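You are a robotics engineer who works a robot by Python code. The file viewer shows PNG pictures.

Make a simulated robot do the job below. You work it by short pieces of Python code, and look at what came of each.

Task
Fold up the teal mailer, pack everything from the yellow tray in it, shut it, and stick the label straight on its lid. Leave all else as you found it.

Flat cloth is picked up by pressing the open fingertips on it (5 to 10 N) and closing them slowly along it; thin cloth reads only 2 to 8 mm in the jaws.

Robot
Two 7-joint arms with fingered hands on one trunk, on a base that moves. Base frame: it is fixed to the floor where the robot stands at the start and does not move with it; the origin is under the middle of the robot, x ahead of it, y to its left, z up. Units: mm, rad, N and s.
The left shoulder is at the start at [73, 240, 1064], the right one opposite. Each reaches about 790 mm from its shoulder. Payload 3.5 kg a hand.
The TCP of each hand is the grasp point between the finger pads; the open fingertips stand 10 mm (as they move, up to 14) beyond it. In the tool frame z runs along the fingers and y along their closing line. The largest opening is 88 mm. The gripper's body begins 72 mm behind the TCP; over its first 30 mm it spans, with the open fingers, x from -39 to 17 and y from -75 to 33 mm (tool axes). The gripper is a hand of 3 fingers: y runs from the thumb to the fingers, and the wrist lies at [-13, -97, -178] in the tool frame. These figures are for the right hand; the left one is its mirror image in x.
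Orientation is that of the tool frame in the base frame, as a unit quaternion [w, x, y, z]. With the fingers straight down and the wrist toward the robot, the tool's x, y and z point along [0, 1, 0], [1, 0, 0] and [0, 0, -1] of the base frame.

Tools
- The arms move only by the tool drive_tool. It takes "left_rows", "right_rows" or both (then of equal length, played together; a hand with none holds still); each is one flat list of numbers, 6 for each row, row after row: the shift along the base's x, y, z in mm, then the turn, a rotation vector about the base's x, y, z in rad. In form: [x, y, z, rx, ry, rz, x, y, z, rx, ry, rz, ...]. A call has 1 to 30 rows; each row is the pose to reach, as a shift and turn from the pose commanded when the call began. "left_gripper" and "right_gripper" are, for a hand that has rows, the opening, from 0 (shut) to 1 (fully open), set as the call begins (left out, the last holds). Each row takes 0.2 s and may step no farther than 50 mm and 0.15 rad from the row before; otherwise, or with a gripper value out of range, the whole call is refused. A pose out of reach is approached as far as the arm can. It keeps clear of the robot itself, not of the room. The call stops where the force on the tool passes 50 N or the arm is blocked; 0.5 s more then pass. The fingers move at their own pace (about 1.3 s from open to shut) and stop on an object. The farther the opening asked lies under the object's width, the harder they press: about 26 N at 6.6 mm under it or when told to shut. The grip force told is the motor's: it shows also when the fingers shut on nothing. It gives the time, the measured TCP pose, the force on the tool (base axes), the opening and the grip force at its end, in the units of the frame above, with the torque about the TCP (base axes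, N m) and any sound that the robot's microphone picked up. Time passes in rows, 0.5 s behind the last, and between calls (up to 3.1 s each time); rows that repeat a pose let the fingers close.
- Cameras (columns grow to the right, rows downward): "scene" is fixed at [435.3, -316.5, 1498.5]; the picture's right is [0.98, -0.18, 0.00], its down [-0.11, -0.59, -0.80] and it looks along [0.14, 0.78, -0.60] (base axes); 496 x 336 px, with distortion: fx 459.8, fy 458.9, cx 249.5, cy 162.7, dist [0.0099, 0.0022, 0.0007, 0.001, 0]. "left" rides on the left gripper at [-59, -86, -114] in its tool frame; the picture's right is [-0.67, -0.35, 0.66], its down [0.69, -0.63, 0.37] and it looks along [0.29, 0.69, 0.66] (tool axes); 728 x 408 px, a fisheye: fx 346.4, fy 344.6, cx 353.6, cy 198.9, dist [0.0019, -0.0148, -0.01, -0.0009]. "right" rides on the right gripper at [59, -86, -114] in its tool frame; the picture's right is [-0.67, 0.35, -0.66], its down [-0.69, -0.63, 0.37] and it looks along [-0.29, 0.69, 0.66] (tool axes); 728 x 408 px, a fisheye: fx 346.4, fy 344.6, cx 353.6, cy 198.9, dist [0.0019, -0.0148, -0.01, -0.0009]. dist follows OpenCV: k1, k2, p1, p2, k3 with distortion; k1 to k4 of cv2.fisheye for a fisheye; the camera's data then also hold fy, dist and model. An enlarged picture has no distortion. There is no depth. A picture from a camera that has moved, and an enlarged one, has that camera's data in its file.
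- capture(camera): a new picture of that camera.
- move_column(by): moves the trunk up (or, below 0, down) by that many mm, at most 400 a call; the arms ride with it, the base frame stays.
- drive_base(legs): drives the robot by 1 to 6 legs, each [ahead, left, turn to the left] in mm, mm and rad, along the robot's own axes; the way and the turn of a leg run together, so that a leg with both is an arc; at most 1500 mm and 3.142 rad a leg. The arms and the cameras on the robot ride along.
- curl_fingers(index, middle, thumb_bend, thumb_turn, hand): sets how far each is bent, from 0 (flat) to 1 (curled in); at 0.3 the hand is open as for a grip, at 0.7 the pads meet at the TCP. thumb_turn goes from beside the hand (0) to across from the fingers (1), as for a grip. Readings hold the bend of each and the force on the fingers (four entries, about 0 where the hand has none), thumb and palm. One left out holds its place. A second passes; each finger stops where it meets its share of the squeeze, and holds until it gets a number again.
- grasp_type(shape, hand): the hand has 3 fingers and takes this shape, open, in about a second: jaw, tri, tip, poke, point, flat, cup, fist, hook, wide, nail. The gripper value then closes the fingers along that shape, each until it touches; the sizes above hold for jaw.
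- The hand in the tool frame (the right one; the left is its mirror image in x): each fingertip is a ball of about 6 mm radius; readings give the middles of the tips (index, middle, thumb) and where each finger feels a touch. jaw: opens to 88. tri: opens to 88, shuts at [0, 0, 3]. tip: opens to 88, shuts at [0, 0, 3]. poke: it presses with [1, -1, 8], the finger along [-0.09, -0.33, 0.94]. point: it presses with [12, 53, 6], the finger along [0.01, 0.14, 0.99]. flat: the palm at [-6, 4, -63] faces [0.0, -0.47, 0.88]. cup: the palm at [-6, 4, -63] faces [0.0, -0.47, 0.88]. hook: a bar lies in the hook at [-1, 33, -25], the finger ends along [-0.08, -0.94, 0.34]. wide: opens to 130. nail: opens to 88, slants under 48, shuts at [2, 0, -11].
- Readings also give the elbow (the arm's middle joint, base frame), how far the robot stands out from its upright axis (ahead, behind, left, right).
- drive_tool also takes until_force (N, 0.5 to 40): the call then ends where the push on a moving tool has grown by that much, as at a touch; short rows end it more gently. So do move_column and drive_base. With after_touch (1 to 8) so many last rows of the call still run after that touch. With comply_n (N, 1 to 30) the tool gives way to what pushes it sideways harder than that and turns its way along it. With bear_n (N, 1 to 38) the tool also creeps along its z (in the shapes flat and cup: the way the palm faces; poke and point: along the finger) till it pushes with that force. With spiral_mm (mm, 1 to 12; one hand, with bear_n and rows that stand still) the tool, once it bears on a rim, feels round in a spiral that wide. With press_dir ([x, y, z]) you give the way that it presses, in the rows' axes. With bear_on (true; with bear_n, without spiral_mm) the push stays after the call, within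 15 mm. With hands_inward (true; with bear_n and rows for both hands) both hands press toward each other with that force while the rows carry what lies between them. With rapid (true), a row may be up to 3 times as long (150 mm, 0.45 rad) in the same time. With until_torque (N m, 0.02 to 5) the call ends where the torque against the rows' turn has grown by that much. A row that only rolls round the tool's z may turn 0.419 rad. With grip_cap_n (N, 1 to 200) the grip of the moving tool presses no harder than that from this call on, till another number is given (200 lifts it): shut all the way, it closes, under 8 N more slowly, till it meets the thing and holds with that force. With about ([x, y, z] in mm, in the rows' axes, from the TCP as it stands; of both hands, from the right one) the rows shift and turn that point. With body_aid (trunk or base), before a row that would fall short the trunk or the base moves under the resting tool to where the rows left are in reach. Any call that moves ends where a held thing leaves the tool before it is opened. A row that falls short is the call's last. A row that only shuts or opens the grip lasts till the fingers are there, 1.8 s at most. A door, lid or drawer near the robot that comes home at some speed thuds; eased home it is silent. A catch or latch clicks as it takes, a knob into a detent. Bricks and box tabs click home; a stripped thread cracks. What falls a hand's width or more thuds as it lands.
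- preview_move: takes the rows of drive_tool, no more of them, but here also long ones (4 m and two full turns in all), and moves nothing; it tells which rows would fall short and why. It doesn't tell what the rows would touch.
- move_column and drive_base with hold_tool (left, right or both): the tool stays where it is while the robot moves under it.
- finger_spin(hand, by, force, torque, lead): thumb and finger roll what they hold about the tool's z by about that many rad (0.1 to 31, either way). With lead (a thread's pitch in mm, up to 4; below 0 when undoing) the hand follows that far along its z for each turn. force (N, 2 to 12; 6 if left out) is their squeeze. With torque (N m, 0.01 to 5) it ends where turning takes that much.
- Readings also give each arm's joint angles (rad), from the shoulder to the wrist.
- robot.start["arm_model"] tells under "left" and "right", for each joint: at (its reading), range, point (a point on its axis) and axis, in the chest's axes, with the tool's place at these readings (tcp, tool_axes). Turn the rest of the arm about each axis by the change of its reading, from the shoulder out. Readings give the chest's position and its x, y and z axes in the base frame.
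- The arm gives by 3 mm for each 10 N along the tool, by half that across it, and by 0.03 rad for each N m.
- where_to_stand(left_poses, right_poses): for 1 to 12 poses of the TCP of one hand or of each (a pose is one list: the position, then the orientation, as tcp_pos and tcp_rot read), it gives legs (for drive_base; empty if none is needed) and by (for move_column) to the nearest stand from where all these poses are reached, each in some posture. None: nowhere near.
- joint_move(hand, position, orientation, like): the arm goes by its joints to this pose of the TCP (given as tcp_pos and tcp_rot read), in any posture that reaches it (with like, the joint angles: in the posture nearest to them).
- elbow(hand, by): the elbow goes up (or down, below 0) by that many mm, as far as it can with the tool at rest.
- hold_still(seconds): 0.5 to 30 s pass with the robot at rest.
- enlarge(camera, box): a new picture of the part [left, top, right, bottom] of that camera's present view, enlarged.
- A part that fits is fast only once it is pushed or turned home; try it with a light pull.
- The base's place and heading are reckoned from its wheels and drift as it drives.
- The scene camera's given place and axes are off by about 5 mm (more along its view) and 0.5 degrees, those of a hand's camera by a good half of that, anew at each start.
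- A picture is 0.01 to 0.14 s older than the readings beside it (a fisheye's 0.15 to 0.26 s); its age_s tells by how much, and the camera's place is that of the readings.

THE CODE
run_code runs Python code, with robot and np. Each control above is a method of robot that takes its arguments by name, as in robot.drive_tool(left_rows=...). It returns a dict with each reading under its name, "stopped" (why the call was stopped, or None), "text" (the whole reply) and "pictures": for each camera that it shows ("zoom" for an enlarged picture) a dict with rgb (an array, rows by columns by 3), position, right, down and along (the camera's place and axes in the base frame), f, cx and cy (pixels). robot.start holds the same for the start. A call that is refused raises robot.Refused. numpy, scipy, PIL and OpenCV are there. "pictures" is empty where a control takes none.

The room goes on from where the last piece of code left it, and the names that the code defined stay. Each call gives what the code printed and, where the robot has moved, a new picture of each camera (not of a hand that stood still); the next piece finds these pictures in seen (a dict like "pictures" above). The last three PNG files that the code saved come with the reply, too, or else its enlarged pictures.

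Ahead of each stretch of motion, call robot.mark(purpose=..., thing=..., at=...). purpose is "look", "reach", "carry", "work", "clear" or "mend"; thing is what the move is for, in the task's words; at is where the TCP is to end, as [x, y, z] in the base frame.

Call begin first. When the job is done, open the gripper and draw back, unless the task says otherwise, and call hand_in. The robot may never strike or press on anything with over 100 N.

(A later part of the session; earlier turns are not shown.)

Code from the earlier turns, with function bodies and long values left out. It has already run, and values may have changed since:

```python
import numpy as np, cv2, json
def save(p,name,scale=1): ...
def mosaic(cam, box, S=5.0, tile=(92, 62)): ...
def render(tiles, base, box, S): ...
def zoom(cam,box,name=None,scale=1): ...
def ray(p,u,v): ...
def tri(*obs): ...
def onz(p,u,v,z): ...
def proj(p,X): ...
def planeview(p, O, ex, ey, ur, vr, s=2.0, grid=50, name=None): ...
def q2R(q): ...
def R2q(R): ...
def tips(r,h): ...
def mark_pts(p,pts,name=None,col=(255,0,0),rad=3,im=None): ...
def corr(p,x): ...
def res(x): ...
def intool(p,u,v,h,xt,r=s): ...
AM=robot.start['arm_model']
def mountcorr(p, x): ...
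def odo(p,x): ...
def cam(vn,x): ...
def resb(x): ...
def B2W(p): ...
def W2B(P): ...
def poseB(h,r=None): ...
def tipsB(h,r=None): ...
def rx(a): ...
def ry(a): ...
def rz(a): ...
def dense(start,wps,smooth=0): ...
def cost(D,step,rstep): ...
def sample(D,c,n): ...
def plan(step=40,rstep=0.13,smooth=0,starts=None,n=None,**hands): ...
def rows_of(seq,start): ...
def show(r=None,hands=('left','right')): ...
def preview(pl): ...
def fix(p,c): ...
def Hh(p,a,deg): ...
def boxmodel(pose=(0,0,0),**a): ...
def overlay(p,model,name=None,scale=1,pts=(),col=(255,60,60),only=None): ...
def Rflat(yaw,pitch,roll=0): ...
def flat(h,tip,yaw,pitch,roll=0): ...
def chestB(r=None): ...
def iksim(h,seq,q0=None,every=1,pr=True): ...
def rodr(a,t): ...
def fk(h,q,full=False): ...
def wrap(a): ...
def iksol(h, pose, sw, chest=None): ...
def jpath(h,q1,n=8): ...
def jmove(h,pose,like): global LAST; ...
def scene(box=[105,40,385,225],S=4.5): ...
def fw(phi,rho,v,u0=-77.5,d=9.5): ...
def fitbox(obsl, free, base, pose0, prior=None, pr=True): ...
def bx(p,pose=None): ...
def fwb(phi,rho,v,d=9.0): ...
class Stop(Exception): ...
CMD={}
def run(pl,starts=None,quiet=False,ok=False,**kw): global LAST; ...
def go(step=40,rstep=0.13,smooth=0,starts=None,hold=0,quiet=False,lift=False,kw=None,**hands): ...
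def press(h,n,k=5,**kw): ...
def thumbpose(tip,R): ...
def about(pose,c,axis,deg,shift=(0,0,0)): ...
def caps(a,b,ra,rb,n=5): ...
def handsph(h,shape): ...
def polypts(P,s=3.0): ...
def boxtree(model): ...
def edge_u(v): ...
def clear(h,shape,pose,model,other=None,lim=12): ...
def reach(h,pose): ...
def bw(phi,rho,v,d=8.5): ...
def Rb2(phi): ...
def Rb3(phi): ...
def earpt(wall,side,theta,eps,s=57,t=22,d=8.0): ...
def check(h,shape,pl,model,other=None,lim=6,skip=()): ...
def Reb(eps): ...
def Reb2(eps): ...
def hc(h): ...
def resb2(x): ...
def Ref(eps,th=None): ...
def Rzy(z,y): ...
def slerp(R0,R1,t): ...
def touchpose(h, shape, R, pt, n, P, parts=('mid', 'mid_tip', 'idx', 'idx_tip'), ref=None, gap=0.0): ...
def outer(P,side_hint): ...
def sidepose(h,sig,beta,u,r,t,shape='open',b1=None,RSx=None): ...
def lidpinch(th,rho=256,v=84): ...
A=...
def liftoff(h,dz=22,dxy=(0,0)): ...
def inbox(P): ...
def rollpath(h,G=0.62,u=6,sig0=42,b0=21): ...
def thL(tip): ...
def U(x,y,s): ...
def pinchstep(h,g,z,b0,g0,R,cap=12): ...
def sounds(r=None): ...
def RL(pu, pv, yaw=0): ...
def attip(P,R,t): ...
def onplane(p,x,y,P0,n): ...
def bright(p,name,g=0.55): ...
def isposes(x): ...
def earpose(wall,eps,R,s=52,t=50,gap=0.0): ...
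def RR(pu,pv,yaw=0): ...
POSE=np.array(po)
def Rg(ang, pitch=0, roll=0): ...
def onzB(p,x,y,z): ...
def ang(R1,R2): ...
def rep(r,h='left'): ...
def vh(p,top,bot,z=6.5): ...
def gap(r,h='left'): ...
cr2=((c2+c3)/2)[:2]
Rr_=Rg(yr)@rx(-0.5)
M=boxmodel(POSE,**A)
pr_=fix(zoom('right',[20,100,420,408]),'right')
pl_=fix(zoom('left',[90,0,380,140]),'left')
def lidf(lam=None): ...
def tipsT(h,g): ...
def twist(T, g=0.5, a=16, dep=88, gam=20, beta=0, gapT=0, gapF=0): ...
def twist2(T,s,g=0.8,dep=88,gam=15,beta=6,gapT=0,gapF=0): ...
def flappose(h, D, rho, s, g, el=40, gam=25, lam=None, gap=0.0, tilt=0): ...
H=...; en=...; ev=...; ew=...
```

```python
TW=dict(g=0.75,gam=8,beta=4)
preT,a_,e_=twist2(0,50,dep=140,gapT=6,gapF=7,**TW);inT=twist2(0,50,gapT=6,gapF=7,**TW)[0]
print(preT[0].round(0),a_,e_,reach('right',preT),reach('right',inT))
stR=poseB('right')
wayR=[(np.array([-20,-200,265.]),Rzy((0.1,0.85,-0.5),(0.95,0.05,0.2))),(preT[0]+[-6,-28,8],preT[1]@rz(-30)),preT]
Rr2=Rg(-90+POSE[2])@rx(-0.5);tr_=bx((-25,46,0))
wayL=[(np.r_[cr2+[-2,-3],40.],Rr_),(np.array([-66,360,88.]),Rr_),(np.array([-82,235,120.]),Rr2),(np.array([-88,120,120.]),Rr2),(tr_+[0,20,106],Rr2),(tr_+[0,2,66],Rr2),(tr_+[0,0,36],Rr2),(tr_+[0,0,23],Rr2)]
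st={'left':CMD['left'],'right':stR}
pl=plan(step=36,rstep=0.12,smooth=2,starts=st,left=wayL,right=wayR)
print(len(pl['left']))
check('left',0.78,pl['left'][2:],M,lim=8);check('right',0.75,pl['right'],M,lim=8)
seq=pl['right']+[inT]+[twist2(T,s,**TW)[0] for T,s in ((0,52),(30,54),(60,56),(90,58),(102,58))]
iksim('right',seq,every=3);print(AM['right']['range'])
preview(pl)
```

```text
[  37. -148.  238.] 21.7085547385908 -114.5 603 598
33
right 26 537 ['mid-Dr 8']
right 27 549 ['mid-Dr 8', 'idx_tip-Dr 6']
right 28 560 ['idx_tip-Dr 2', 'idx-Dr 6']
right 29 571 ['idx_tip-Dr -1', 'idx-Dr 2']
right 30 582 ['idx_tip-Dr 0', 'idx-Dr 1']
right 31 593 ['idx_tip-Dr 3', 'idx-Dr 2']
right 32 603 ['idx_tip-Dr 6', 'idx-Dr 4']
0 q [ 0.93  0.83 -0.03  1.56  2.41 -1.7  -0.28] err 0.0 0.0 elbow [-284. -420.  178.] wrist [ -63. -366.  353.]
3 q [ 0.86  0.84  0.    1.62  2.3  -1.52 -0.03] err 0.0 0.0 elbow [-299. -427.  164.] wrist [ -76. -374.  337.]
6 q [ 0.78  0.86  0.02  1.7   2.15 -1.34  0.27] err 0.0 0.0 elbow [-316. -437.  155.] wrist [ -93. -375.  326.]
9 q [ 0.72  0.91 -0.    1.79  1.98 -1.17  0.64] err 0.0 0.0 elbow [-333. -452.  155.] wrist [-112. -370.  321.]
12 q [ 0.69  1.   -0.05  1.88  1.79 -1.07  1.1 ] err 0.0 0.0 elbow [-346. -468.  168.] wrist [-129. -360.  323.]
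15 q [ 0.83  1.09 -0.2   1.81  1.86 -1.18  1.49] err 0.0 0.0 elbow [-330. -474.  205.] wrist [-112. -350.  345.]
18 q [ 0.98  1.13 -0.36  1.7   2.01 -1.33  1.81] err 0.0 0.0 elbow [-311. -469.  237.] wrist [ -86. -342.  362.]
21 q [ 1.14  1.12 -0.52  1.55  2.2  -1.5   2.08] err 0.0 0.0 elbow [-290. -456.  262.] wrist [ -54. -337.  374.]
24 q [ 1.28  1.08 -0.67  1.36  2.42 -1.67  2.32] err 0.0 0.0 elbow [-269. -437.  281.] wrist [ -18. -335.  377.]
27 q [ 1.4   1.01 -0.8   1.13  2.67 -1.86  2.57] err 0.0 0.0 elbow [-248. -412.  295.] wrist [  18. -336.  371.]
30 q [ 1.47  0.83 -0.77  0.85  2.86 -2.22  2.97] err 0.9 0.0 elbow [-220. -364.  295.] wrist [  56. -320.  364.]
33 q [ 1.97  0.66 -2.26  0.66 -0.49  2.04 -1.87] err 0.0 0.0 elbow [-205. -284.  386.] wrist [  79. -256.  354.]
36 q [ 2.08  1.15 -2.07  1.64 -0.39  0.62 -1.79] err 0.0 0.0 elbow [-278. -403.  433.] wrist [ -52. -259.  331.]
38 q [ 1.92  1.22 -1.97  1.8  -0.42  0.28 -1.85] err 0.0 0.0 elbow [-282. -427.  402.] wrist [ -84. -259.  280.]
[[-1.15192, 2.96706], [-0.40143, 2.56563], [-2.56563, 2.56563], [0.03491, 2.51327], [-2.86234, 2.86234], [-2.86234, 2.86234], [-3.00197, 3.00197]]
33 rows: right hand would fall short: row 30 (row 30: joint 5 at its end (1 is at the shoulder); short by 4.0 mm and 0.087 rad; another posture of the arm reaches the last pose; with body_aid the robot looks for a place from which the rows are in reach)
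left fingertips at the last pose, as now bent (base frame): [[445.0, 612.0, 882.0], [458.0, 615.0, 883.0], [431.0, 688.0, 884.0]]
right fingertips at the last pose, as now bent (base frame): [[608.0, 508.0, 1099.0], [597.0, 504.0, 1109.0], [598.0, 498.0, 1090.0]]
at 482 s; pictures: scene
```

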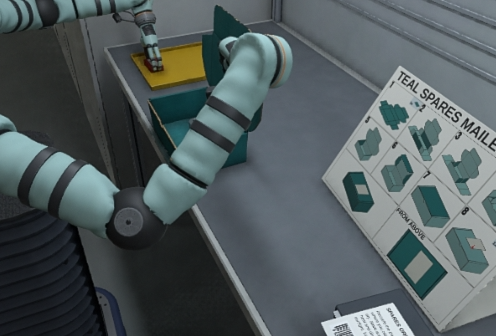

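```python
def twist3(T,s,g=0.75,dep=92,gam=18,beta=0,gapT=0,gapF=0,lam=None):
    # right hand: thumb in front of the lid, nearest fingertip behind the tuck flap at s from its crease
    H,ew,en,ev=lidf(lam);C=H+147.2*ew;ti,tm,tt=tipsT('right',g)
    t=np.cos(np.radians(T))*ew-np.sin(np.radians(T))*en;o=np.sin(np.radians(T))*ew+np.cos(np.radians(T))*en
    best=None
    for e in np.arange(50,175,0.25):
        y0=np.cos(np.radians(e))*en+np.sin(np.radians(e))*ew
        R=Rzy(ev,y0)@ry(beta)@rx(gam)
        f=ti if (R@ti)@o<(R@tm)@o else tm
        p=C+s*t+(7.2+gapT)*o-R@f;p=p+ev*(-dep-(p+R@tt-C)@ev)
        er=abs((p+R@tt-C)@en+8+gapF)
        if (p+R@tt-C)@ew<0 and (best is None or er<best[0]): best=(er,(p,R),-(p+R@tt-C)@ew,e)
    return best[1:]
for g,gam,beta in ((0.75,18,0),(0.75,25,0),(0.75,22,-4),(0.75,22,4)):
    print(g,gam,beta)
    for T,s in ((0,50),(30,53),(60,55),(90,56),(102,56)):
        po,a,e=twist3(T,s,g=g,gam=gam,beta=beta)
        print('  ',T,'a',round(a),'e',e,reach('right',po),po[0].round(0),clear('right',g,po,boxmodel(POSE,**{**A,'T':T}),other=(0.75,(tr_+[0,0,14],Rr2)),lim=2))
```

```text
0.75 18 0
   0 a 22 e 74.25 567 [ 40. -92. 236.] ['idx_tip-T 1', 'idx-T -2', 'th_tip-L 0', 'th-Dr -6']
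   30 a 23 e 95.75 567 [ 27. -92. 238.] ['idx_tip-T 1', 'idx-T -1', 'th_tip-L 1', 'th-Dr -1']
   60 a 30 e 115.5 566 [ 13. -93. 229.] ['idx_tip-T 2', 'idx-T 1', 'th_tip-L 0', 'th-L 1']
   90 a 49 e 126.75 566 [  4. -93. 207.] ['th_tip-L 1', 'th-L 2']
   102 a 60 e 127.0 567 [  3. -93. 196.] ['th_tip-L 1', 'th-L 2']
0.75 25 0
   0 a 18 e 73.5 573 [ 41. -88. 238.] ['idx_tip-T 1', 'idx-T -0', 'th_tip-L 0', 'th-Dr -5']
   30 a 20 e 96.0 564 [ 27. -88. 240.] ['idx_tip-T 1', 'idx-T 1', 'th_tip-L 1', 'th-Dr -0']
   60 a 26 e 116.75 555 [ 13. -88. 231.] ['idx_tip-T 2', 'idx-T 2', 'th_tip-L 1', 'th-L 2']
   90 a 44 e 129.0 549 [  4. -88. 210.] ['th_tip-L 1']
   102 a 55 e 129.5 550 [  3. -88. 198.] ['th_tip-L 1']
0.75 22 -4
   0 a 20 e 75.5 557 [ 40. -90. 238.] ['idx_tip-T 1', 'idx-T -4', 'th_tip-L 1', 'th-Dr -3']
   30 a 21 e 97.5 552 [ 26. -90. 239.] ['idx_tip-T 1', 'idx-T -2', 'th_tip-L 1', 'th-L 1']
   60 a 28 e 117.75 548 [ 13. -90. 230.] ['idx_tip-T 2', 'idx-T 0', 'th_tip-L 1']
   90 a 46 e 129.75 547 [  4. -90. 209.] ['th_tip-L 1']
   102 a 58 e 130.0 548 [  3. -90. 197.] ['th_tip-L 1']
0.75 22 4
   0 a 20 e 72.25 583 [ 41. -90. 237.] ['idx_tip-T 1', 'idx-T 1', 'th_tip-L 0', 'th-Dr -7']
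   30 a 21 e 94.25 579 [ 27. -90. 239.] ['idx_tip-T 1', 'idx-T 1', 'th_tip-L 0', 'th-Dr -3']
   60 a 28 e 114.5 572 [ 13. -90. 230.] ['idx_tip-T 1', 'idx-T 2', 'th_tip-L 1', 'th-L 1']
   90 a 46 e 126.25 567 [  4. -90. 209.] ['th_tip-L 1', 'th-L 2']
   102 a 58 e 126.5 568 [  3. -90. 197.] ['th_tip-L 1', 'th-L 2']
at 482 s; pictures: none, as the robot has not moved
```

```python
TW=dict(g=0.66,gam=25,beta=-2)
for T,s in ((0,46),(30,50),(60,53),(90,55),(102,55)):
    po,a,e=twist3(T,s,**TW);print(T,round(a),e,reach('right',po),clear('right',0.66,po,boxmodel(POSE,**{**A,'T':T}),lim=1))
preT,a_,e_=twist3(0,40,dep=140,gapT=14,gapF=14,**TW);inT=twist3(0,41,gapT=12,gapF=12,**TW)[0]
print(preT[0].round(0),a_,e_,reach('right',preT),reach('right',inT))
wayR=[(preT[0]+[-25,-32,22],slerp(stR[1],preT[1],0.7)),preT]
pl=plan(step=36,rstep=0.12,smooth=2,starts=st,left=wayL,right=wayR)
print(len(pl['left']))
check('left',0.78,pl['left'][2:],M,lim=8);check('right',0.66,pl['right']+[inT],M,lim=8)
seq=pl['right']+[inT]+[twist3(T,s,**TW)[0] for T,s in ((0,46),(30,50),(60,53),(90,55),(102,55))]
iksim('right',seq,every=3)
preview(pl)
```

```text
0 15 72.5 566 ['idx_tip-T 1', 'idx-T -1', 'th_tip-L 0', 'th-Dr -3']
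30 15 96.25 558 ['idx-T 1', 'th_tip-L 1', 'th-L 0']
60 20 119.25 550 ['th_tip-L 1']
90 35 134.5 545 ['th_tip-L 1']
102 46 135.0 545 ['th_tip-L 1']
[  44. -137.  236.] 10.755942857397276 50.0 571 561
15
right 15 561 ['th-L 3']
0 q [ 0.97  0.82 -0.05  1.5   2.46 -1.76 -0.33] err 0.0 0.0 elbow [-276. -413.  183.] wrist [ -49. -364.  353.]
3 q [ 1.01  0.76 -0.05  1.35  2.52 -1.77 -0.24] err 0.0 0.0 elbow [-265. -397.  182.] wrist [ -22. -369.  333.]
6 q [ 1.04  0.69 -0.03  1.21  2.55 -1.79 -0.14] err 0.0 0.0 elbow [-254. -378.  179.] wrist [   1. -372.  311.]
9 q [ 1.07  0.61  0.03  1.08  2.56 -1.8  -0.03] err 0.0 0.0 elbow [-244. -358.  176.] wrist [  20. -371.  287.]
12 q [ 1.07  0.51  0.09  0.98  2.51 -1.77  0.05] err 0.0 0.0 elbow [-238. -331.  165.] wrist [  35. -354.  250.]
15 q [ 1.07  0.35  0.13  1.    2.35 -1.64  0.09] err 0.0 0.0 elbow [-236. -288.  145.] wrist [  40. -292.  224.]
18 q [ 1.05  0.21  0.36  1.1   2.48 -2.05 -0.83] err 0.0 0.0 elbow [-241. -258.  130.] wrist [  28. -292.  224.]
20 q [ 0.99  0.18  0.38  1.12  2.54 -2.17 -1.06] err 0.0 0.0 elbow [-252. -254.  113.] wrist [  20. -292.  197.]
15 rows: every row is in reach
left fingertips at the last pose, as now bent (base frame): [[445.0, 612.0, 882.0], [458.0, 615.0, 883.0], [431.0, 688.0, 884.0]]
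right fingertips at the last pose, as now bent (base frame): [[601.0, 515.0, 1100.0], [611.0, 514.0, 1089.0], [615.0, 520.0, 1107.0]]
at 484 s; pictures: scene
```

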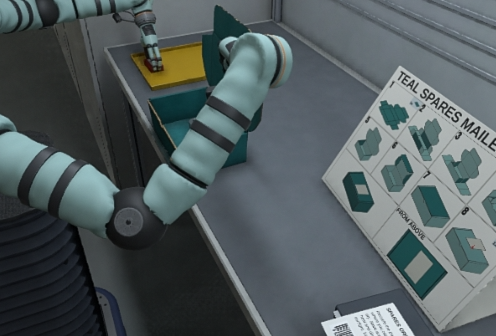

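```python
robot.mark(purpose='carry',thing='bolts box',at=B2W(tr_+[0,0,15]).tolist())
pl2={'left':[(np.r_[cr2,23.],Rr_)]+pl['left'],'right':[slerp_ for slerp_ in [(stR[0]+[2,-1,1],stR[1])]]+pl['right']}
r=run(pl2,starts=st,quiet=True,right_gripper=0.66,grip_cap_n=20);rep(r);rep(r,'right')
r=run({'left':[(tr_+[0,0,z],Rr2) for z in (19,16,13.5,11,8.5,6)]},starts={'left':CMD['left']},quiet=True,until_force=3);rep(r)
pr_=hc('right');overlay({**pr_,'rgb':255*(pr_['rgb']/255.)**0.6},M,'r1.png',2)
pl_=hc('left');overlay({**pl_,'rgb':255*(pl_['rgb']/255.)**0.6},M,'l1.png',2)
```

```text
t 488.9 stop None tcp [-89.6  29.2  25.6] w 60.9 gf 20.4 ff [11.7, 7.7, 0.0, 0.0, 19.4, 0.0] F [ 1.1  0.6 -0.3]
    tips [[-5.0, 40.0, 2.1], [8.8, 39.4, 3.3], [0.5, -37.7, 1.6]] B z [23.6 22.3 24. ] ['left_touch: [[-4.7, 37.1, 3.1], [8.9, 37.3, 3.5], [1.6, -32.7, 2.2]]']
t 488.9 stop None tcp [  44.  -136.8  236. ] w 15.4 gf 0.0 ff [0.0, 0.1, 0.1, 0.0, 0.0, 0.0] F [-0.2  0.7 -0.5]
    tips [[4.9, -0.1, -2.0], [-9.2, 0.6, -8.5], [-1.1, 7.7, -6.1]] B z [240.1 232.5 242. ] []
t 490.6 stopped stopped in row 6 (left hand): the force on the tool changed by as much as was asked; the commanded pose now lies on the row's line, as far along as the tool got []
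left tcp [-88.9  29.9  15.8] y [ 0.03 -1.    0.  ] z [-0. -0. -1.] F [-0.2  1.2  0.2] w 61.9 ff [11.5, 7.8, 0.0, 0.0, 19.4, 0.0]
   tips [[-93.0, -10.2, 12.1], [-79.0, -10.2, 12.6], [-89.5, 66.4, 13.7]] q [1.035, 0.634, -0.829, 1.649, 1.829, -1.426, -0.154] elbow [-255.  353.  154.]
  >> ['left_touch: [[-6.0, 37.4, 2.2], [9.1, 37.1, 4.5], [-0.8, -34.1, 2.0]]', "left joints allow a turn about the tool's z of: [4.014, -2.094]", "stopped in row 6 (left hand): the force on the tool changed by as much as was asked; the commanded pose now lies on the row's line, as far along as the tool got"]
t 490.6 stop stopped in row 6 (left hand): the force on the tool changed by as much as was asked; the commanded pose now lies on the row's line, as far along as the tool got tcp [-88.9  29.9  15.8] w 61.9 gf 20.4 ff [11.5, 7.8, 0.0, 0.0, 19.4, 0.0] F [-0.2  1.2  0.2]
    tips [[-5.1, 39.9, 3.9], [8.9, 40.3, 3.3], [0.3, -36.6, 2.0]] B z [12.1 12.6 13.7] ['left_touch: [[-6.0, 37.4, 2.2], [9.1, 37.1, 4.5], [-0.8, -34.1, 2.0]]']
at 492 s; pictures: scene, right, left, r1.png, l1.png
```

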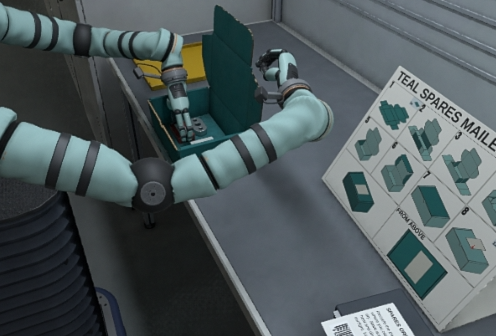

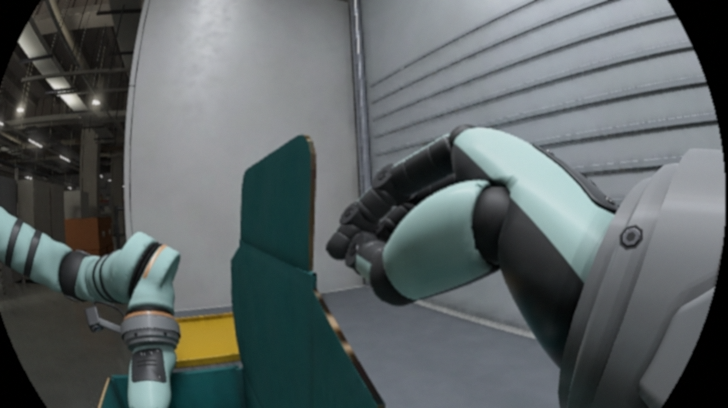

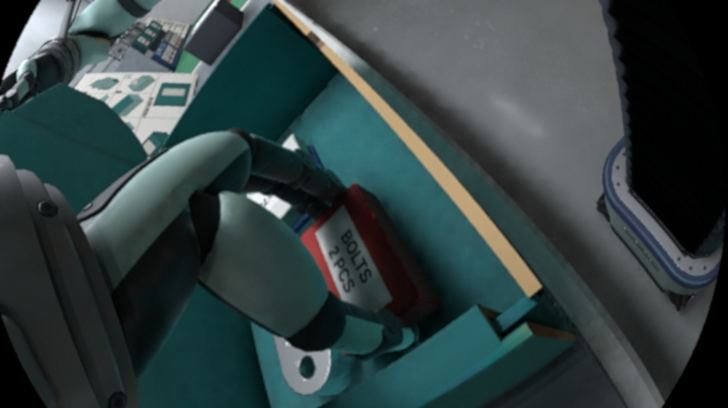

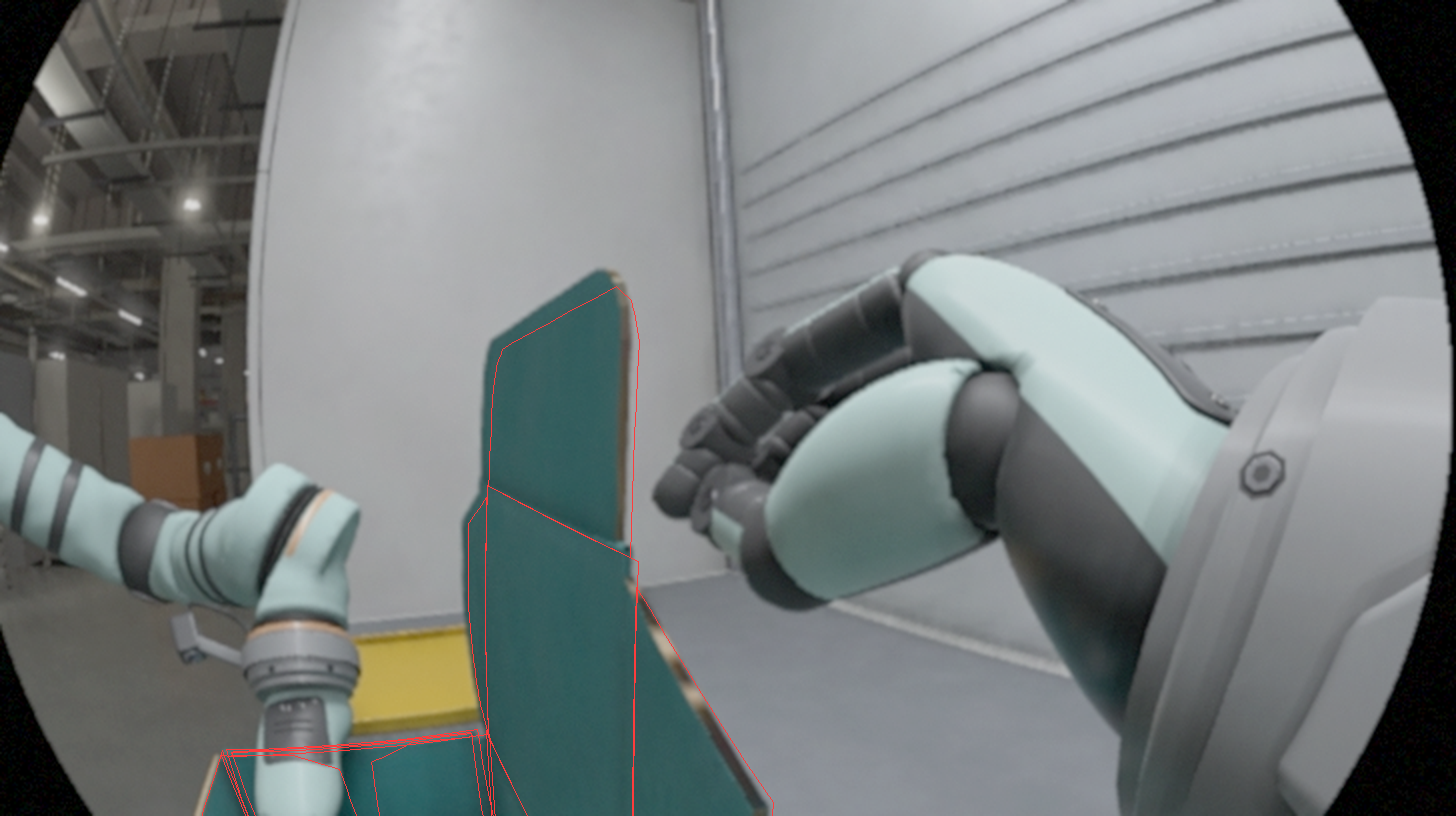

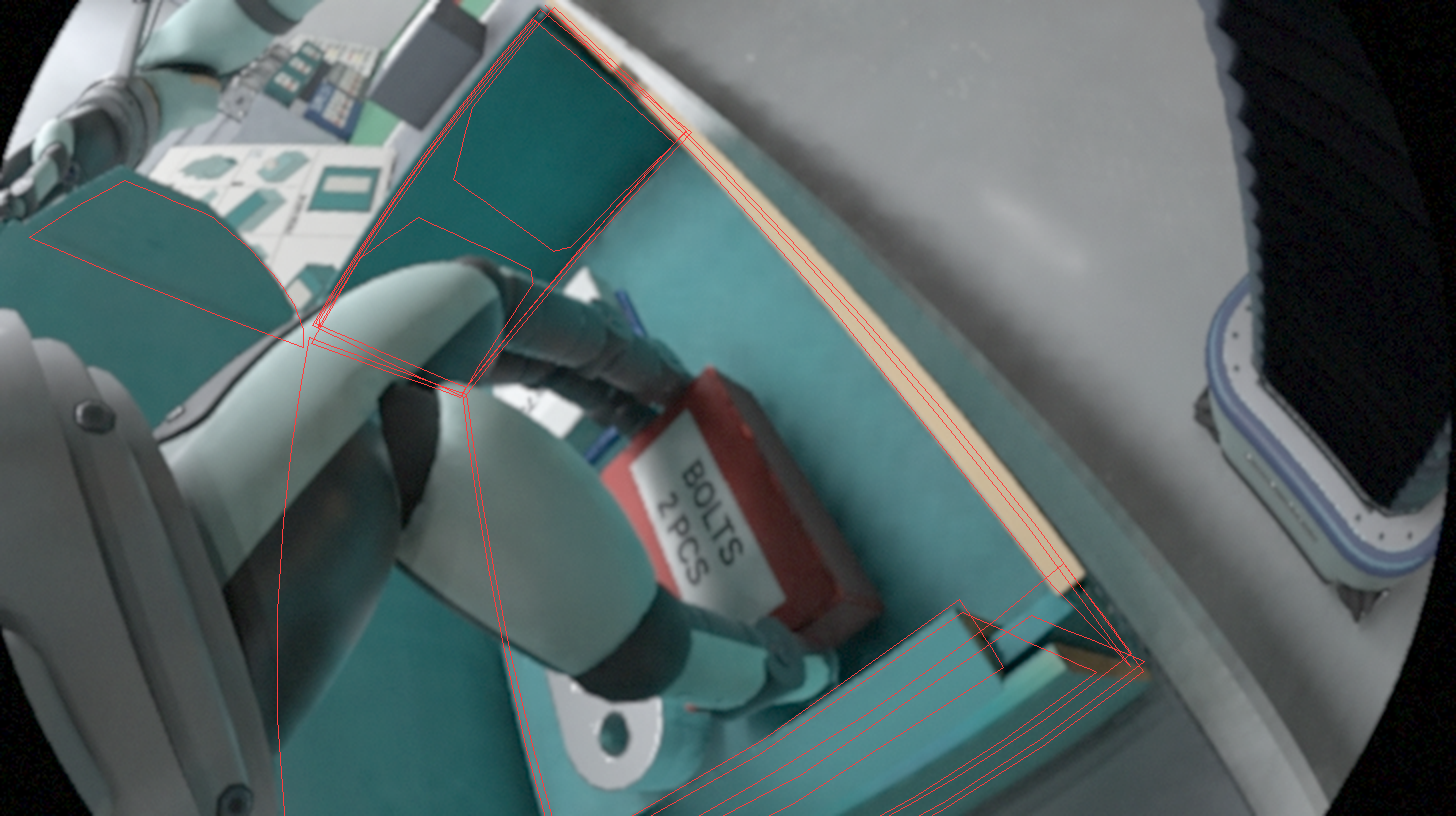

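```python
robot.mark(purpose='work',thing='teal mailer (hold it down)',at=B2W(poseB('left')[0]).tolist())
r=press('left',15,quiet=True);rep(r)
robot.mark(purpose='mend',thing='right hand fingers',at=B2W(preT[0]).tolist())
LAST=robot.curl_fingers(hand='right',index=0.45,middle=0.45,thumb_bend=0.88);rep(LAST,'right');print(LAST['right_bend'])
```

```text
t 492.9 stop None tcp [-88.5  29.9  13.8] w 60.9 gf 20.0 ff [11.1, 8.1, 0.1, 0.1, 20.2, 0.0] F [ 0.4  0.7 11.6]
    tips [[-4.4, 39.9, 2.5], [9.5, 39.9, 2.6], [0.3, -36.9, 2.1]] B z [11.5 11.4 11.6] ['left_touch: [[-4.8, 36.9, 3.2], [8.8, 36.2, 3.4], [1.1, -33.1, 1.6]]']
t 494.8 stop None tcp [  43.8 -137.5  235.7] w 0.0 gf 0.1 ff [0.0, 0.0, 0.0, 0.0, 0.0, 0.0] F [-0.  -0.  -0.3]
    tips [[4.2, 2.2, -3.4], [-8.7, 5.0, -8.3], [-0.9, 12.4, -7.4]] B z [241.2 235.2 245.1] []
[0.73, 0.74, 0.84, 1.0]
at 495 s; pictures: scene, right
```

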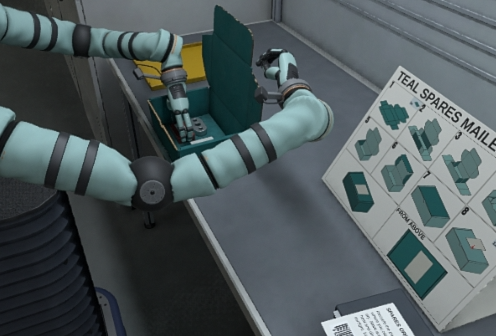

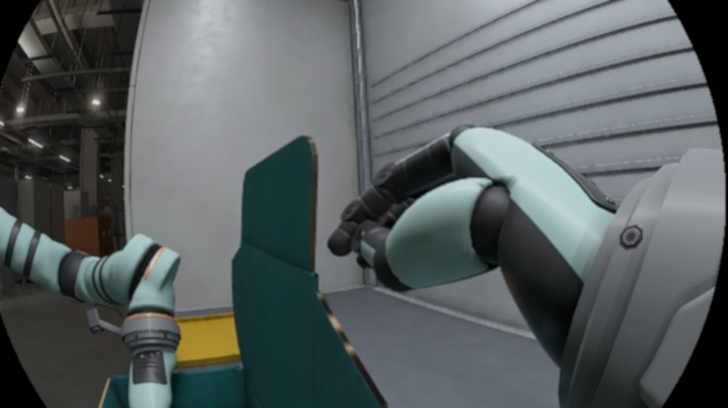

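```python
z6=fix(zoom('right',[310,180,420,290]),'right');bright(z6,'z6.png',0.5)
z7=fix(zoom('scene',[245,40,305,100]),'scene');bright(z7,'z7.png',0.6)
r=robot.hold_still(seconds=0.5);LAST=r;rep(r,'right');print(r['right_bend']);rep(r)
```

```text
t 495.3 stop None tcp [  43.8 -137.4  235.8] w 0.0 gf 0.1 ff [0.1, 0.0, 0.0, 0.0, 0.0, 0.0] F [-0.4  0.3 -0.2]
    tips [[4.2, 2.2, -3.4], [-8.7, 5.0, -8.3], [-0.9, 12.4, -7.4]] B z [241.3 235.3 245.2] []
[0.74, 0.74, 0.84, 1.0]
t 495.3 stop None tcp [-88.4  29.8  13.7] w 60.4 gf 20.1 ff [11.0, 8.3, 0.0, 0.0, 20.2, 0.0] F [ 0.2  1.1 13.5]
    tips [[-4.4, 39.9, 2.5], [9.5, 39.9, 2.6], [0.1, -36.8, 1.5]] B z [11.4 11.2 12.1] ['left_touch: [[-4.6, 37.0, 2.8], [8.7, 36.8, 3.1], [0.3, -33.1, 1.9]]']
at 495 s; pictures: scene, z6.png, z7.png
```

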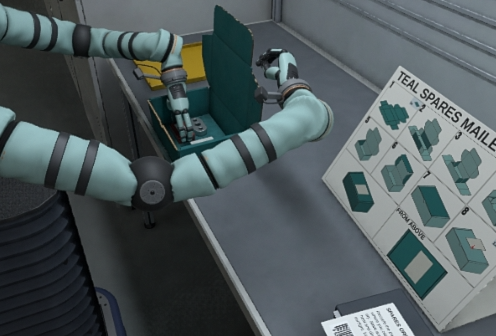

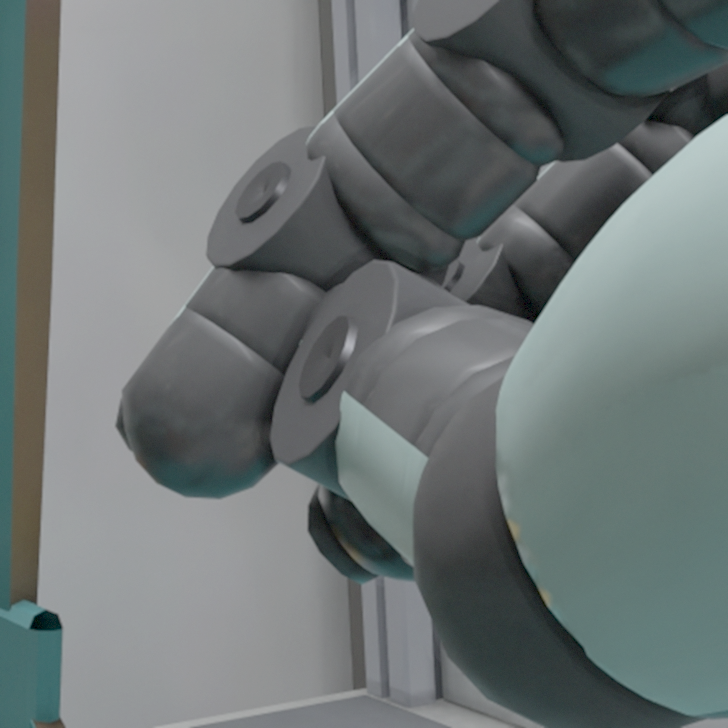

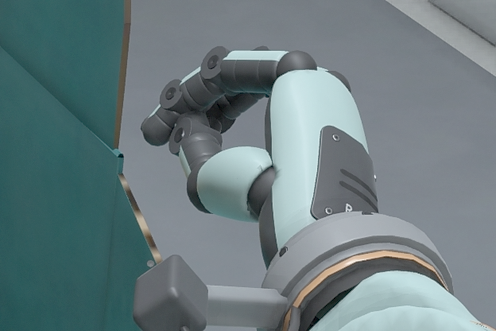

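```python
LAST=robot.curl_fingers(hand='right',index=0.93,middle=0.93,thumb_bend=0.72);rep(LAST,'right');print(LAST['right_bend'])
ft=np.array(LAST['right_fingertips'])
if min(ft[2,2]-ft[0,2],ft[2,2]-ft[1,2])>10 or ft[2,1]<min(ft[0,1],ft[1,1]):
    LAST=robot.curl_fingers(hand='right',thumb_bend=0.42);rep(LAST,'right');print(LAST['right_bend'])
```

```text
t 496.6 stop None tcp [  43.8 -137.4  235.8] w 0.0 gf 0.0 ff [0.0, 0.0, 0.0, 0.1, 0.0, 0.1] F [ 0.1  0.1 -0.3]
    tips [[4.4, -6.4, -8.7], [-7.9, -4.0, -11.3], [-0.8, 5.6, -2.7]] B z [237.7 231.2 239.6] []
[0.77, 0.78, 0.78, 1.0]
at 497 s; pictures: scene
```

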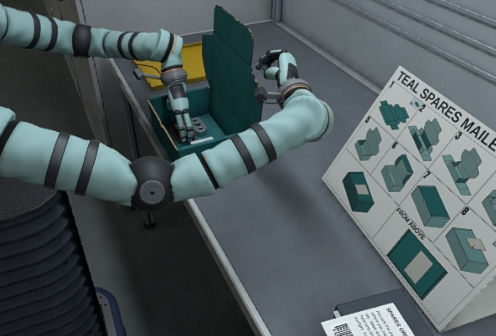

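```python
LAST=robot.curl_fingers(hand='right',thumb_bend=0.42);rep(LAST,'right');print(LAST['right_bend'])
ft=np.array(LAST['right_fingertips'])
if ft[2,1]<min(ft[0,1],ft[1,1])-8:
    LAST=robot.curl_fingers(hand='right',index=0.44,middle=0.44);rep(LAST,'right');print(LAST['right_bend'])
```

```text
t 497.9 stop None tcp [  43.8 -137.4  235.8] w 0.0 gf 0.0 ff [0.0, 0.0, 0.0, 0.1, 0.0, 0.0] F [-0.   0.1  0. ]
    tips [[4.2, -9.9, -10.9], [-9.1, -9.3, -14.8], [-0.6, 1.8, -6.1]] B z [236.1 228.2 238.4] []
[0.79, 0.8, 0.64, 1.0]
at 498 s; pictures: scene
```

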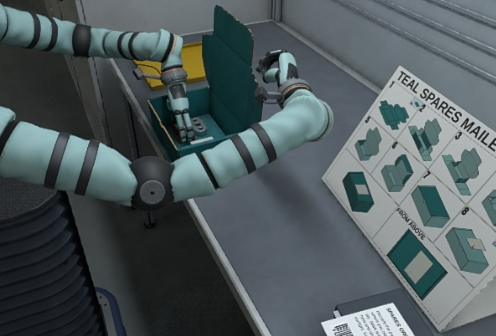

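```python
z6=fix(zoom('right',[320,180,430,290]),'right')
overlay({**z6,'rgb':255*(z6['rgb']/255.)**0.5},None,'z6.png',1,pts=list(tipsB('right')))
z7=fix(zoom('scene',[250,45,294,89]),'scene')
overlay({**z7,'rgb':255*(z7['rgb']/255.)**0.55},None,'z7.png',2,pts=list(tipsB('right')))
z8=fix(zoom('left',[0,50,70,120]),'left');bright(z8,'z8.png',0.6)
```

```text
at 498 s; pictures: z6.png, z7.png, z8.png
```

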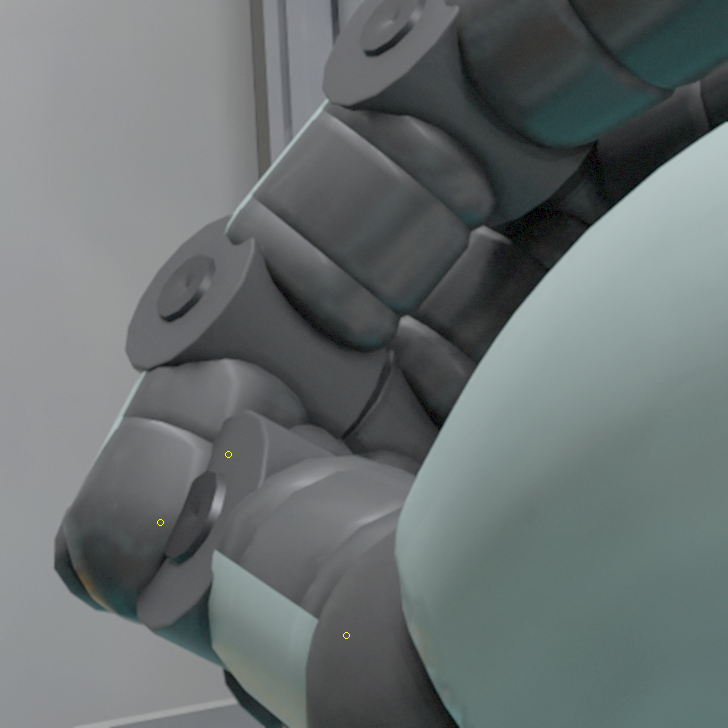

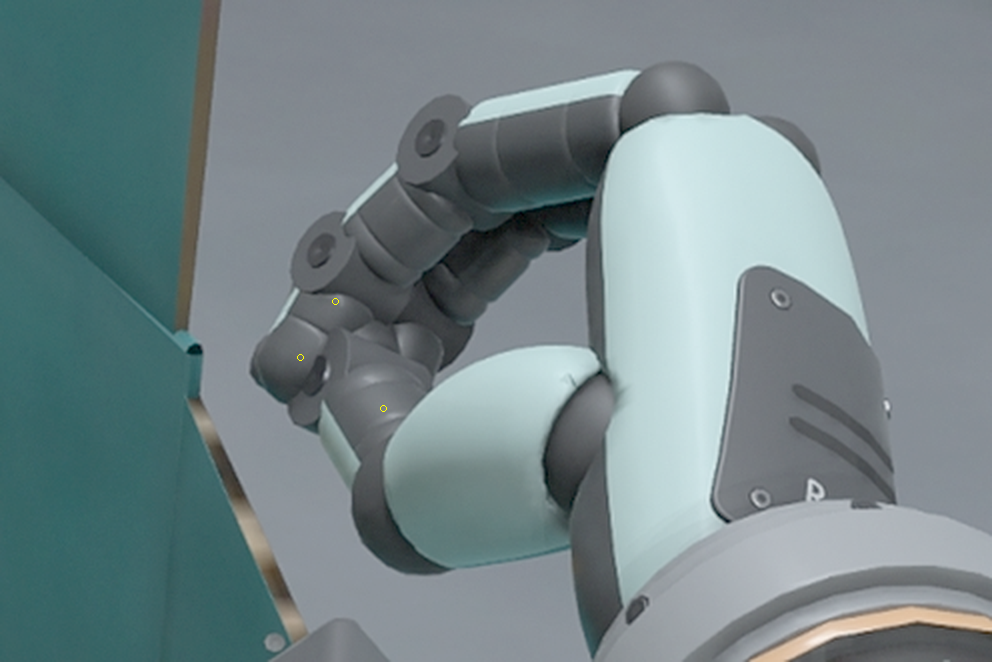

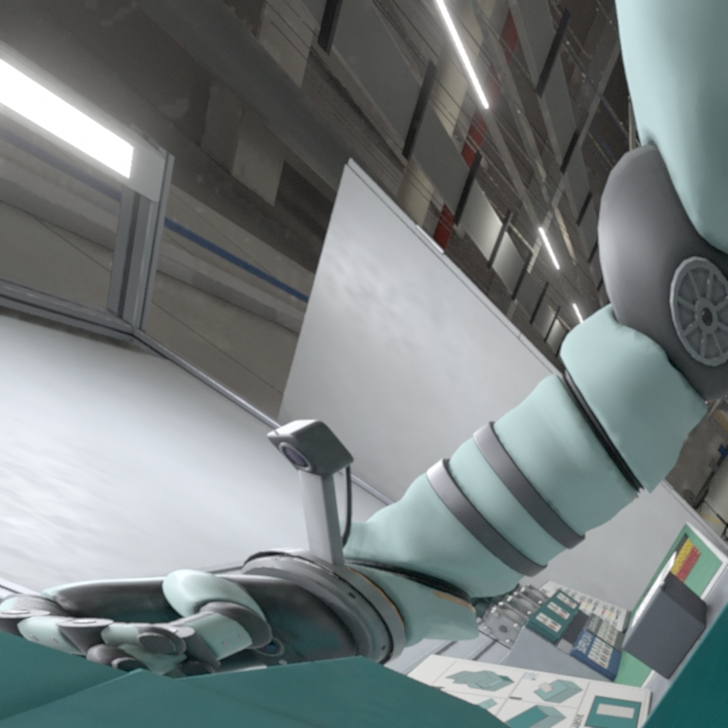

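```python
LAST=robot.curl_fingers(hand='right',index=0.4,middle=0.4,thumb_bend=1.0);rep(LAST,'right');print(LAST['right_bend'])
LAST=robot.hold_still(seconds=0.7);rep(LAST,'right');print(LAST['right_bend'])
```

```text
t 499.2 stop None tcp [  43.4 -137.2  235.7] w 0.0 gf 0.1 ff [0.0, 0.0, 0.1, 0.1, 0.0, 0.0] F [ 0.2 -0.3  0.1]
    tips [[5.2, 0.2, -3.4], [-9.1, -0.3, -7.1], [-0.4, 12.0, -6.9]] B z [240.6 231.3 245.1] []
[0.75, 0.75, 0.8, 1.0]
t 499.9 stop None tcp [  43.4 -137.2  235.7] w 0.0 gf 0.1 ff [0.1, 0.0, 0.0, 0.0, 0.1, 0.1] F [-0.3 -0.2 -0.1]
    tips [[5.0, 2.1, -4.5], [-8.8, 1.9, -6.7], [-0.4, 14.4, -7.3]] B z [242.  232.7 246.7] []
[0.74, 0.75, 0.85, 1.0]
at 500 s; pictures: scene
```

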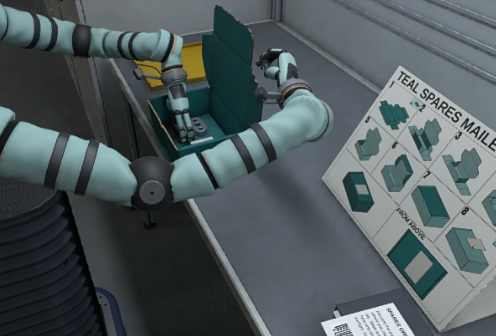

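```python
LAST=robot.hold_still(seconds=0.5);rep(LAST,'right');print(LAST['right_bend'])
if LAST['right_bend'][0]>0.6 or LAST['right_bend'][1]>0.6:
    LAST=robot.curl_fingers(hand='right',index=0.05,middle=0.05);rep(LAST,'right');print(LAST['right_bend'])
    print([l for l in LAST['text'].split('\n') if l.split(':')[0] not in robot.start])
```

```text
t 500.4 stop None tcp [  43.4 -137.2  235.7] w 0.0 gf 0.0 ff [0.0, 0.0, 0.1, 0.1, 0.1, 0.0] F [-0.1 -0.2  0.2]
    tips [[4.8, 2.9, -3.7], [-8.5, 3.4, -8.6], [-0.6, 14.5, -6.3]] B z [242.1 234.5 246.3] []
[0.74, 0.75, 0.86, 1.0]
t 501.6 stop None tcp [  43.4 -137.2  235.7] w 0.0 gf 0.0 ff [0.0, 0.1, 0.1, 0.0, 0.0, 0.0] F [-0.  -0.1 -0.1]
    tips [[6.3, 8.9, -1.8], [-8.7, 11.3, -3.8], [0.7, 18.7, -11.0]] B z [246.3 237.7 251.3] []
[0.71, 0.7, 0.9, 1.0]
['left_mean force: [-0.31, 1.35, 14.92]', 'left_still pressing with: 15', 'left_touch: [[-4.6, 37.2, 3.1], [9.3, 36.9, 3.9], [-0.1, -33.0, 2.7]]', 'right_mean force: [-0.02, -0.11, -0.11]']
at 502 s; pictures: scene
```

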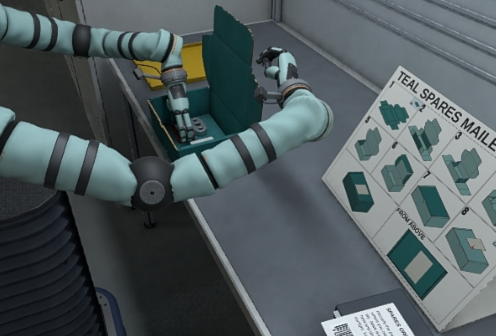

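```python
LAST=robot.hold_still(seconds=1.0);rep(LAST,'right');print(LAST['right_bend'])
```

```text
t 502.6 stop None tcp [  43.5 -137.2  235.7] w 17.8 gf 0.1 ff [0.0, 0.1, 0.0, 0.0, 0.0, 0.0] F [-0.1  0.2 -0.2]
    tips [[7.6, 50.6, -0.6], [-9.1, 51.7, 1.2], [7.1, 29.7, -25.7]] B z [272.8 261.  267.4] []
[0.32, 0.29, 1.0, 0.76]
at 503 s; pictures: scene, right
```

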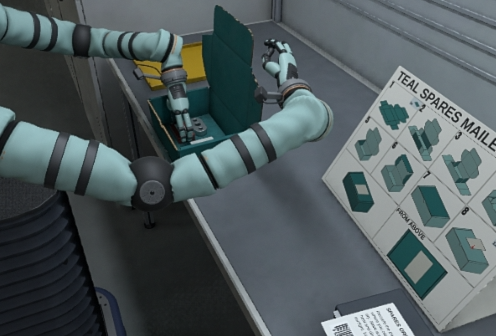

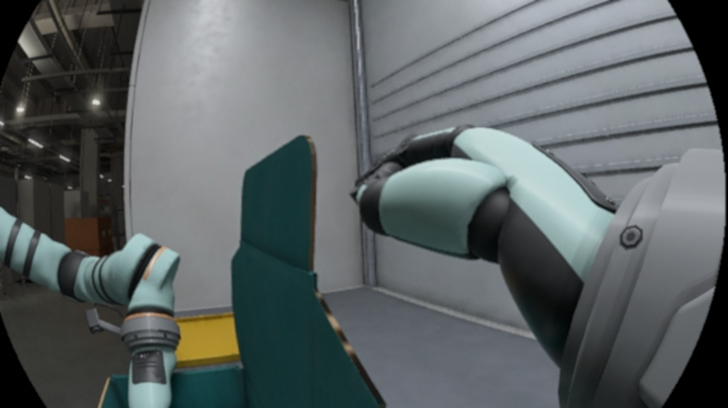

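```python
r=run({'right':[preT]*5},quiet=True,right_gripper=0.66);rep(r,'right');print(r['right_shape'],r['right_bend'],r.get('left_still pressing with'))
M=boxmodel(POSE,**A)
zr=fix(zoom('right',[200,110,450,408]),'right');overlay({**zr,'rgb':255*(zr['rgb']/255.)**0.55},M,'r1.png',1.5)
zs=scene([140,0,300,170],6);overlay({**zs,'rgb':255*(zs['rgb']/255.)**0.55},M,'s1.png',1,only=['L','T','Dr','Dl','F','B','Sr'])
```

```text
t 503.7 stop None tcp [  44.2 -137.4  235.6] w 57.3 gf 0.1 ff [0.1, 0.1, 0.0, 0.0, 0.0, 0.1] F [-0.1  0.4 -0.1]
    tips [[4.7, 35.7, 3.5], [-8.7, 35.3, 3.2], [0.2, -36.1, 1.8]] B z [260.1 250.4 212.7] []
jaw [0.44, 0.43, 0.44, 0.99] 15
at 504 s; pictures: scene, right, r1.png, s1.png
```

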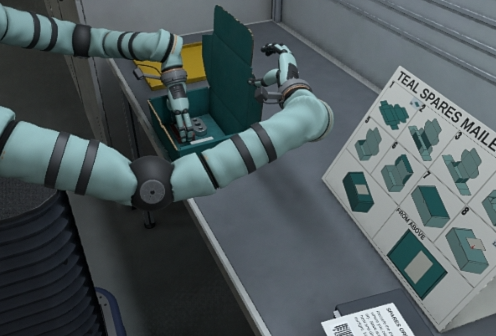

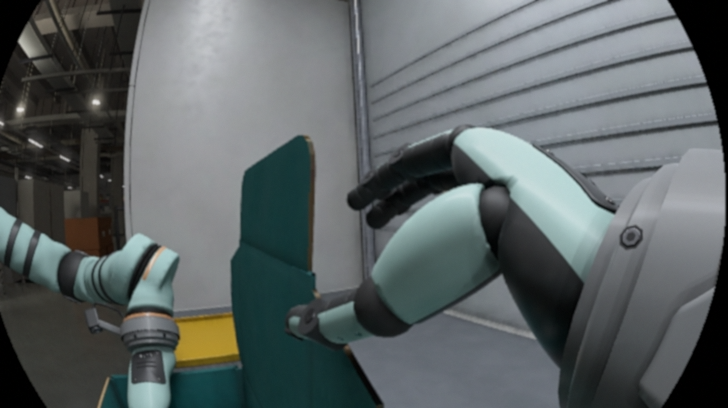

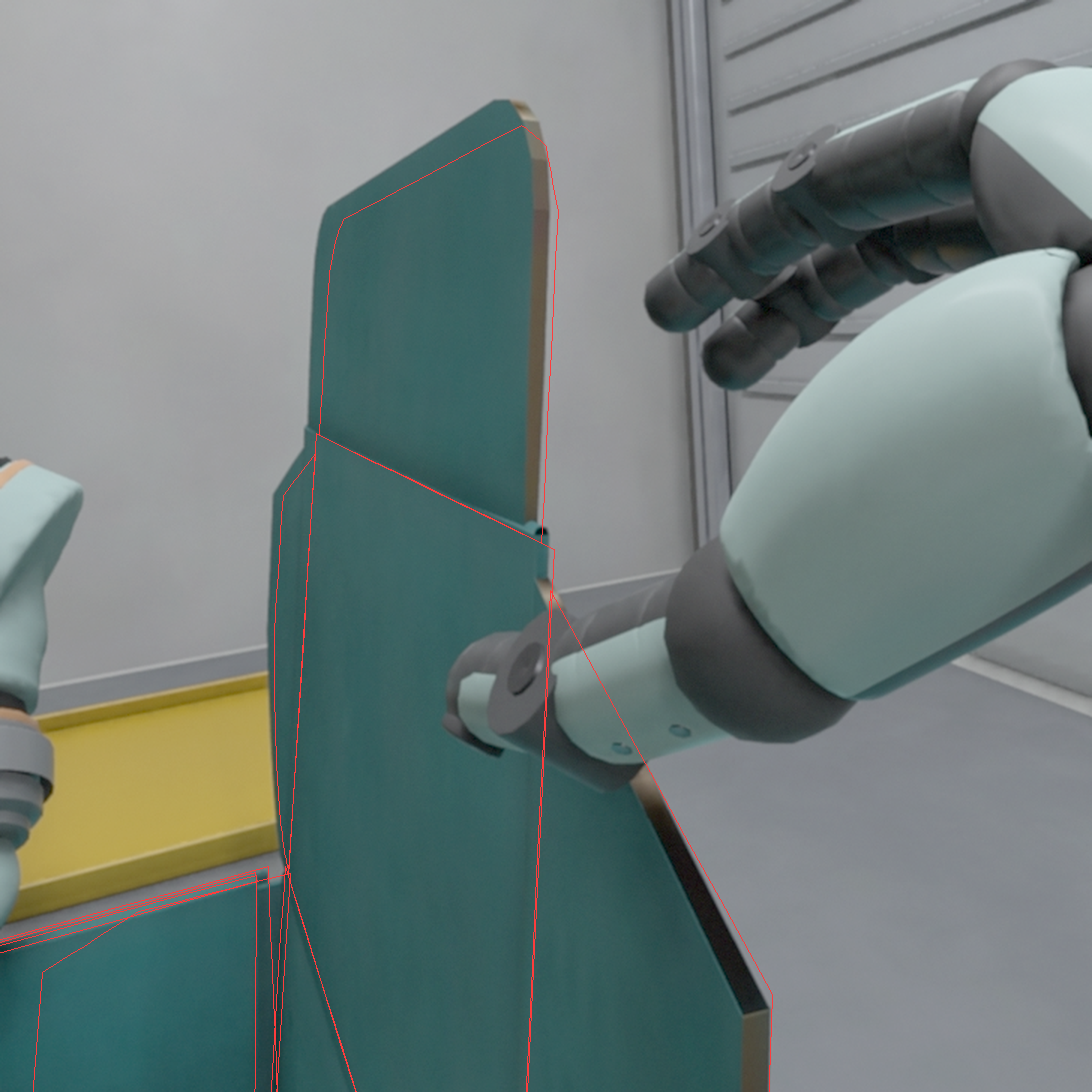

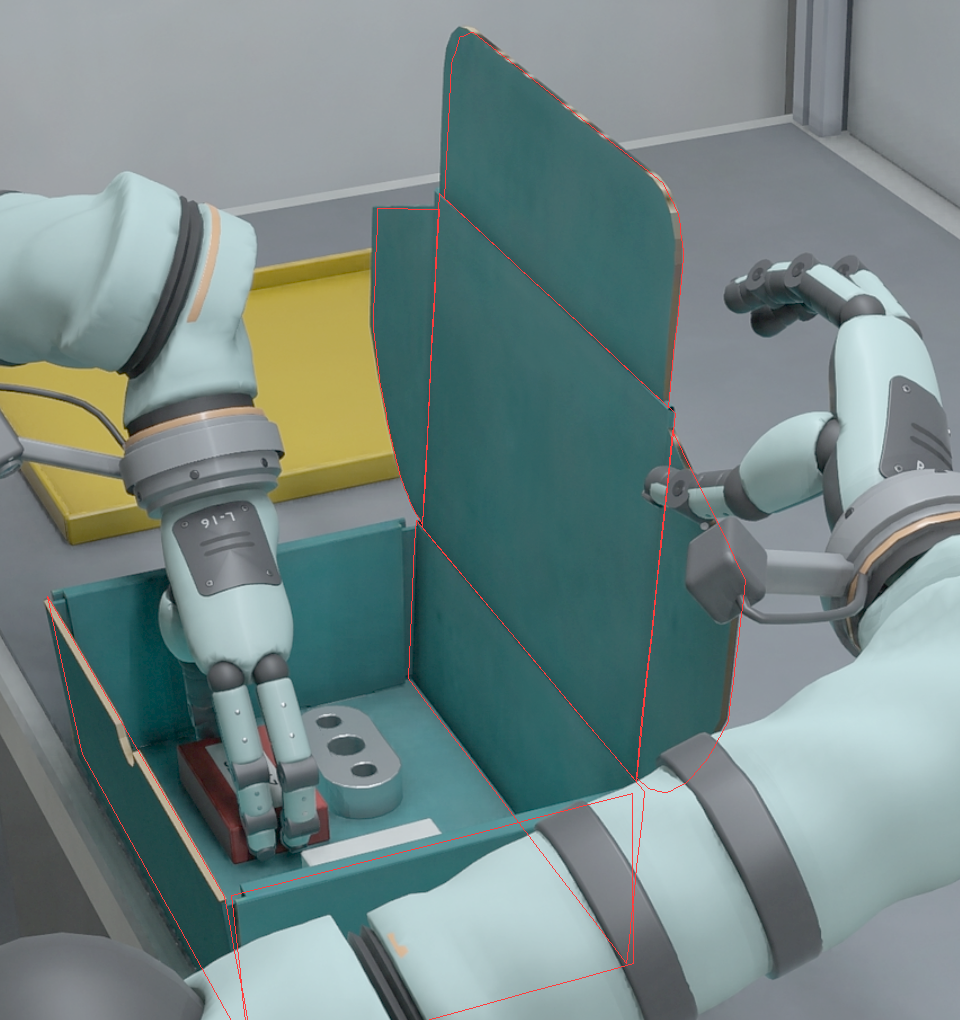

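```python
u_=lambda x,y:U(x,y,1.5)
obs=[(zr,'L',3,*u_(543,533)),(zr,'L',2,*u_(308,428)),(zr,'Dr',6,*u_(755,1012)),(zr,'Dr',7,*u_(544,582)),(zr,'T',5,*u_(505,101)),(zr,'T',7,*u_(541,210)),(zr,'L',1,*u_(283,880)),(zr,'Dl',6,*u_(275,494)),
     (zs,'L',2,437,193),(zs,'L',3,672,410),(zs,'L',1,420,521),(zs,'Dl',6,373,207),(zs,'base',2,409,679)]
print(inbox(M['base']).round(0))
po_,A_=fitbox(obs[:-1],['L','T','Dr','Dl'],A,POSE,prior=0.7)
```

```text
[[ -77. -120.    0.]
 [  77. -120.    0.]
 [  77.  120.    0.]
 [ -77.  120.    0.]]
pose [-62.4 -14.    1.4] {'F': 86.4, 'B': 84.2, 'L': 0.9, 'EFr': 90.0, 'Dr': 3.9, 'Dl': 0.2, 'EBr': 90.0, 'EBl': 90.0, 'Sr': 90.0, 'Ir': 180.0, 'I1r': 90.0, 'Sl': 90.0, 'EFl': 90.0, 'Il': 180.0, 'I1l': 90.0, 'T': 0.8} res [ 2. 11.  1.  4. -1. -5. -0.  7. -1. 14.  0. -1.  3. -1.  1.  2. -3.  2. -0.  4.  3.  8. -0.  3.]
at 504 s; pictures: none, as the robot has not moved
```

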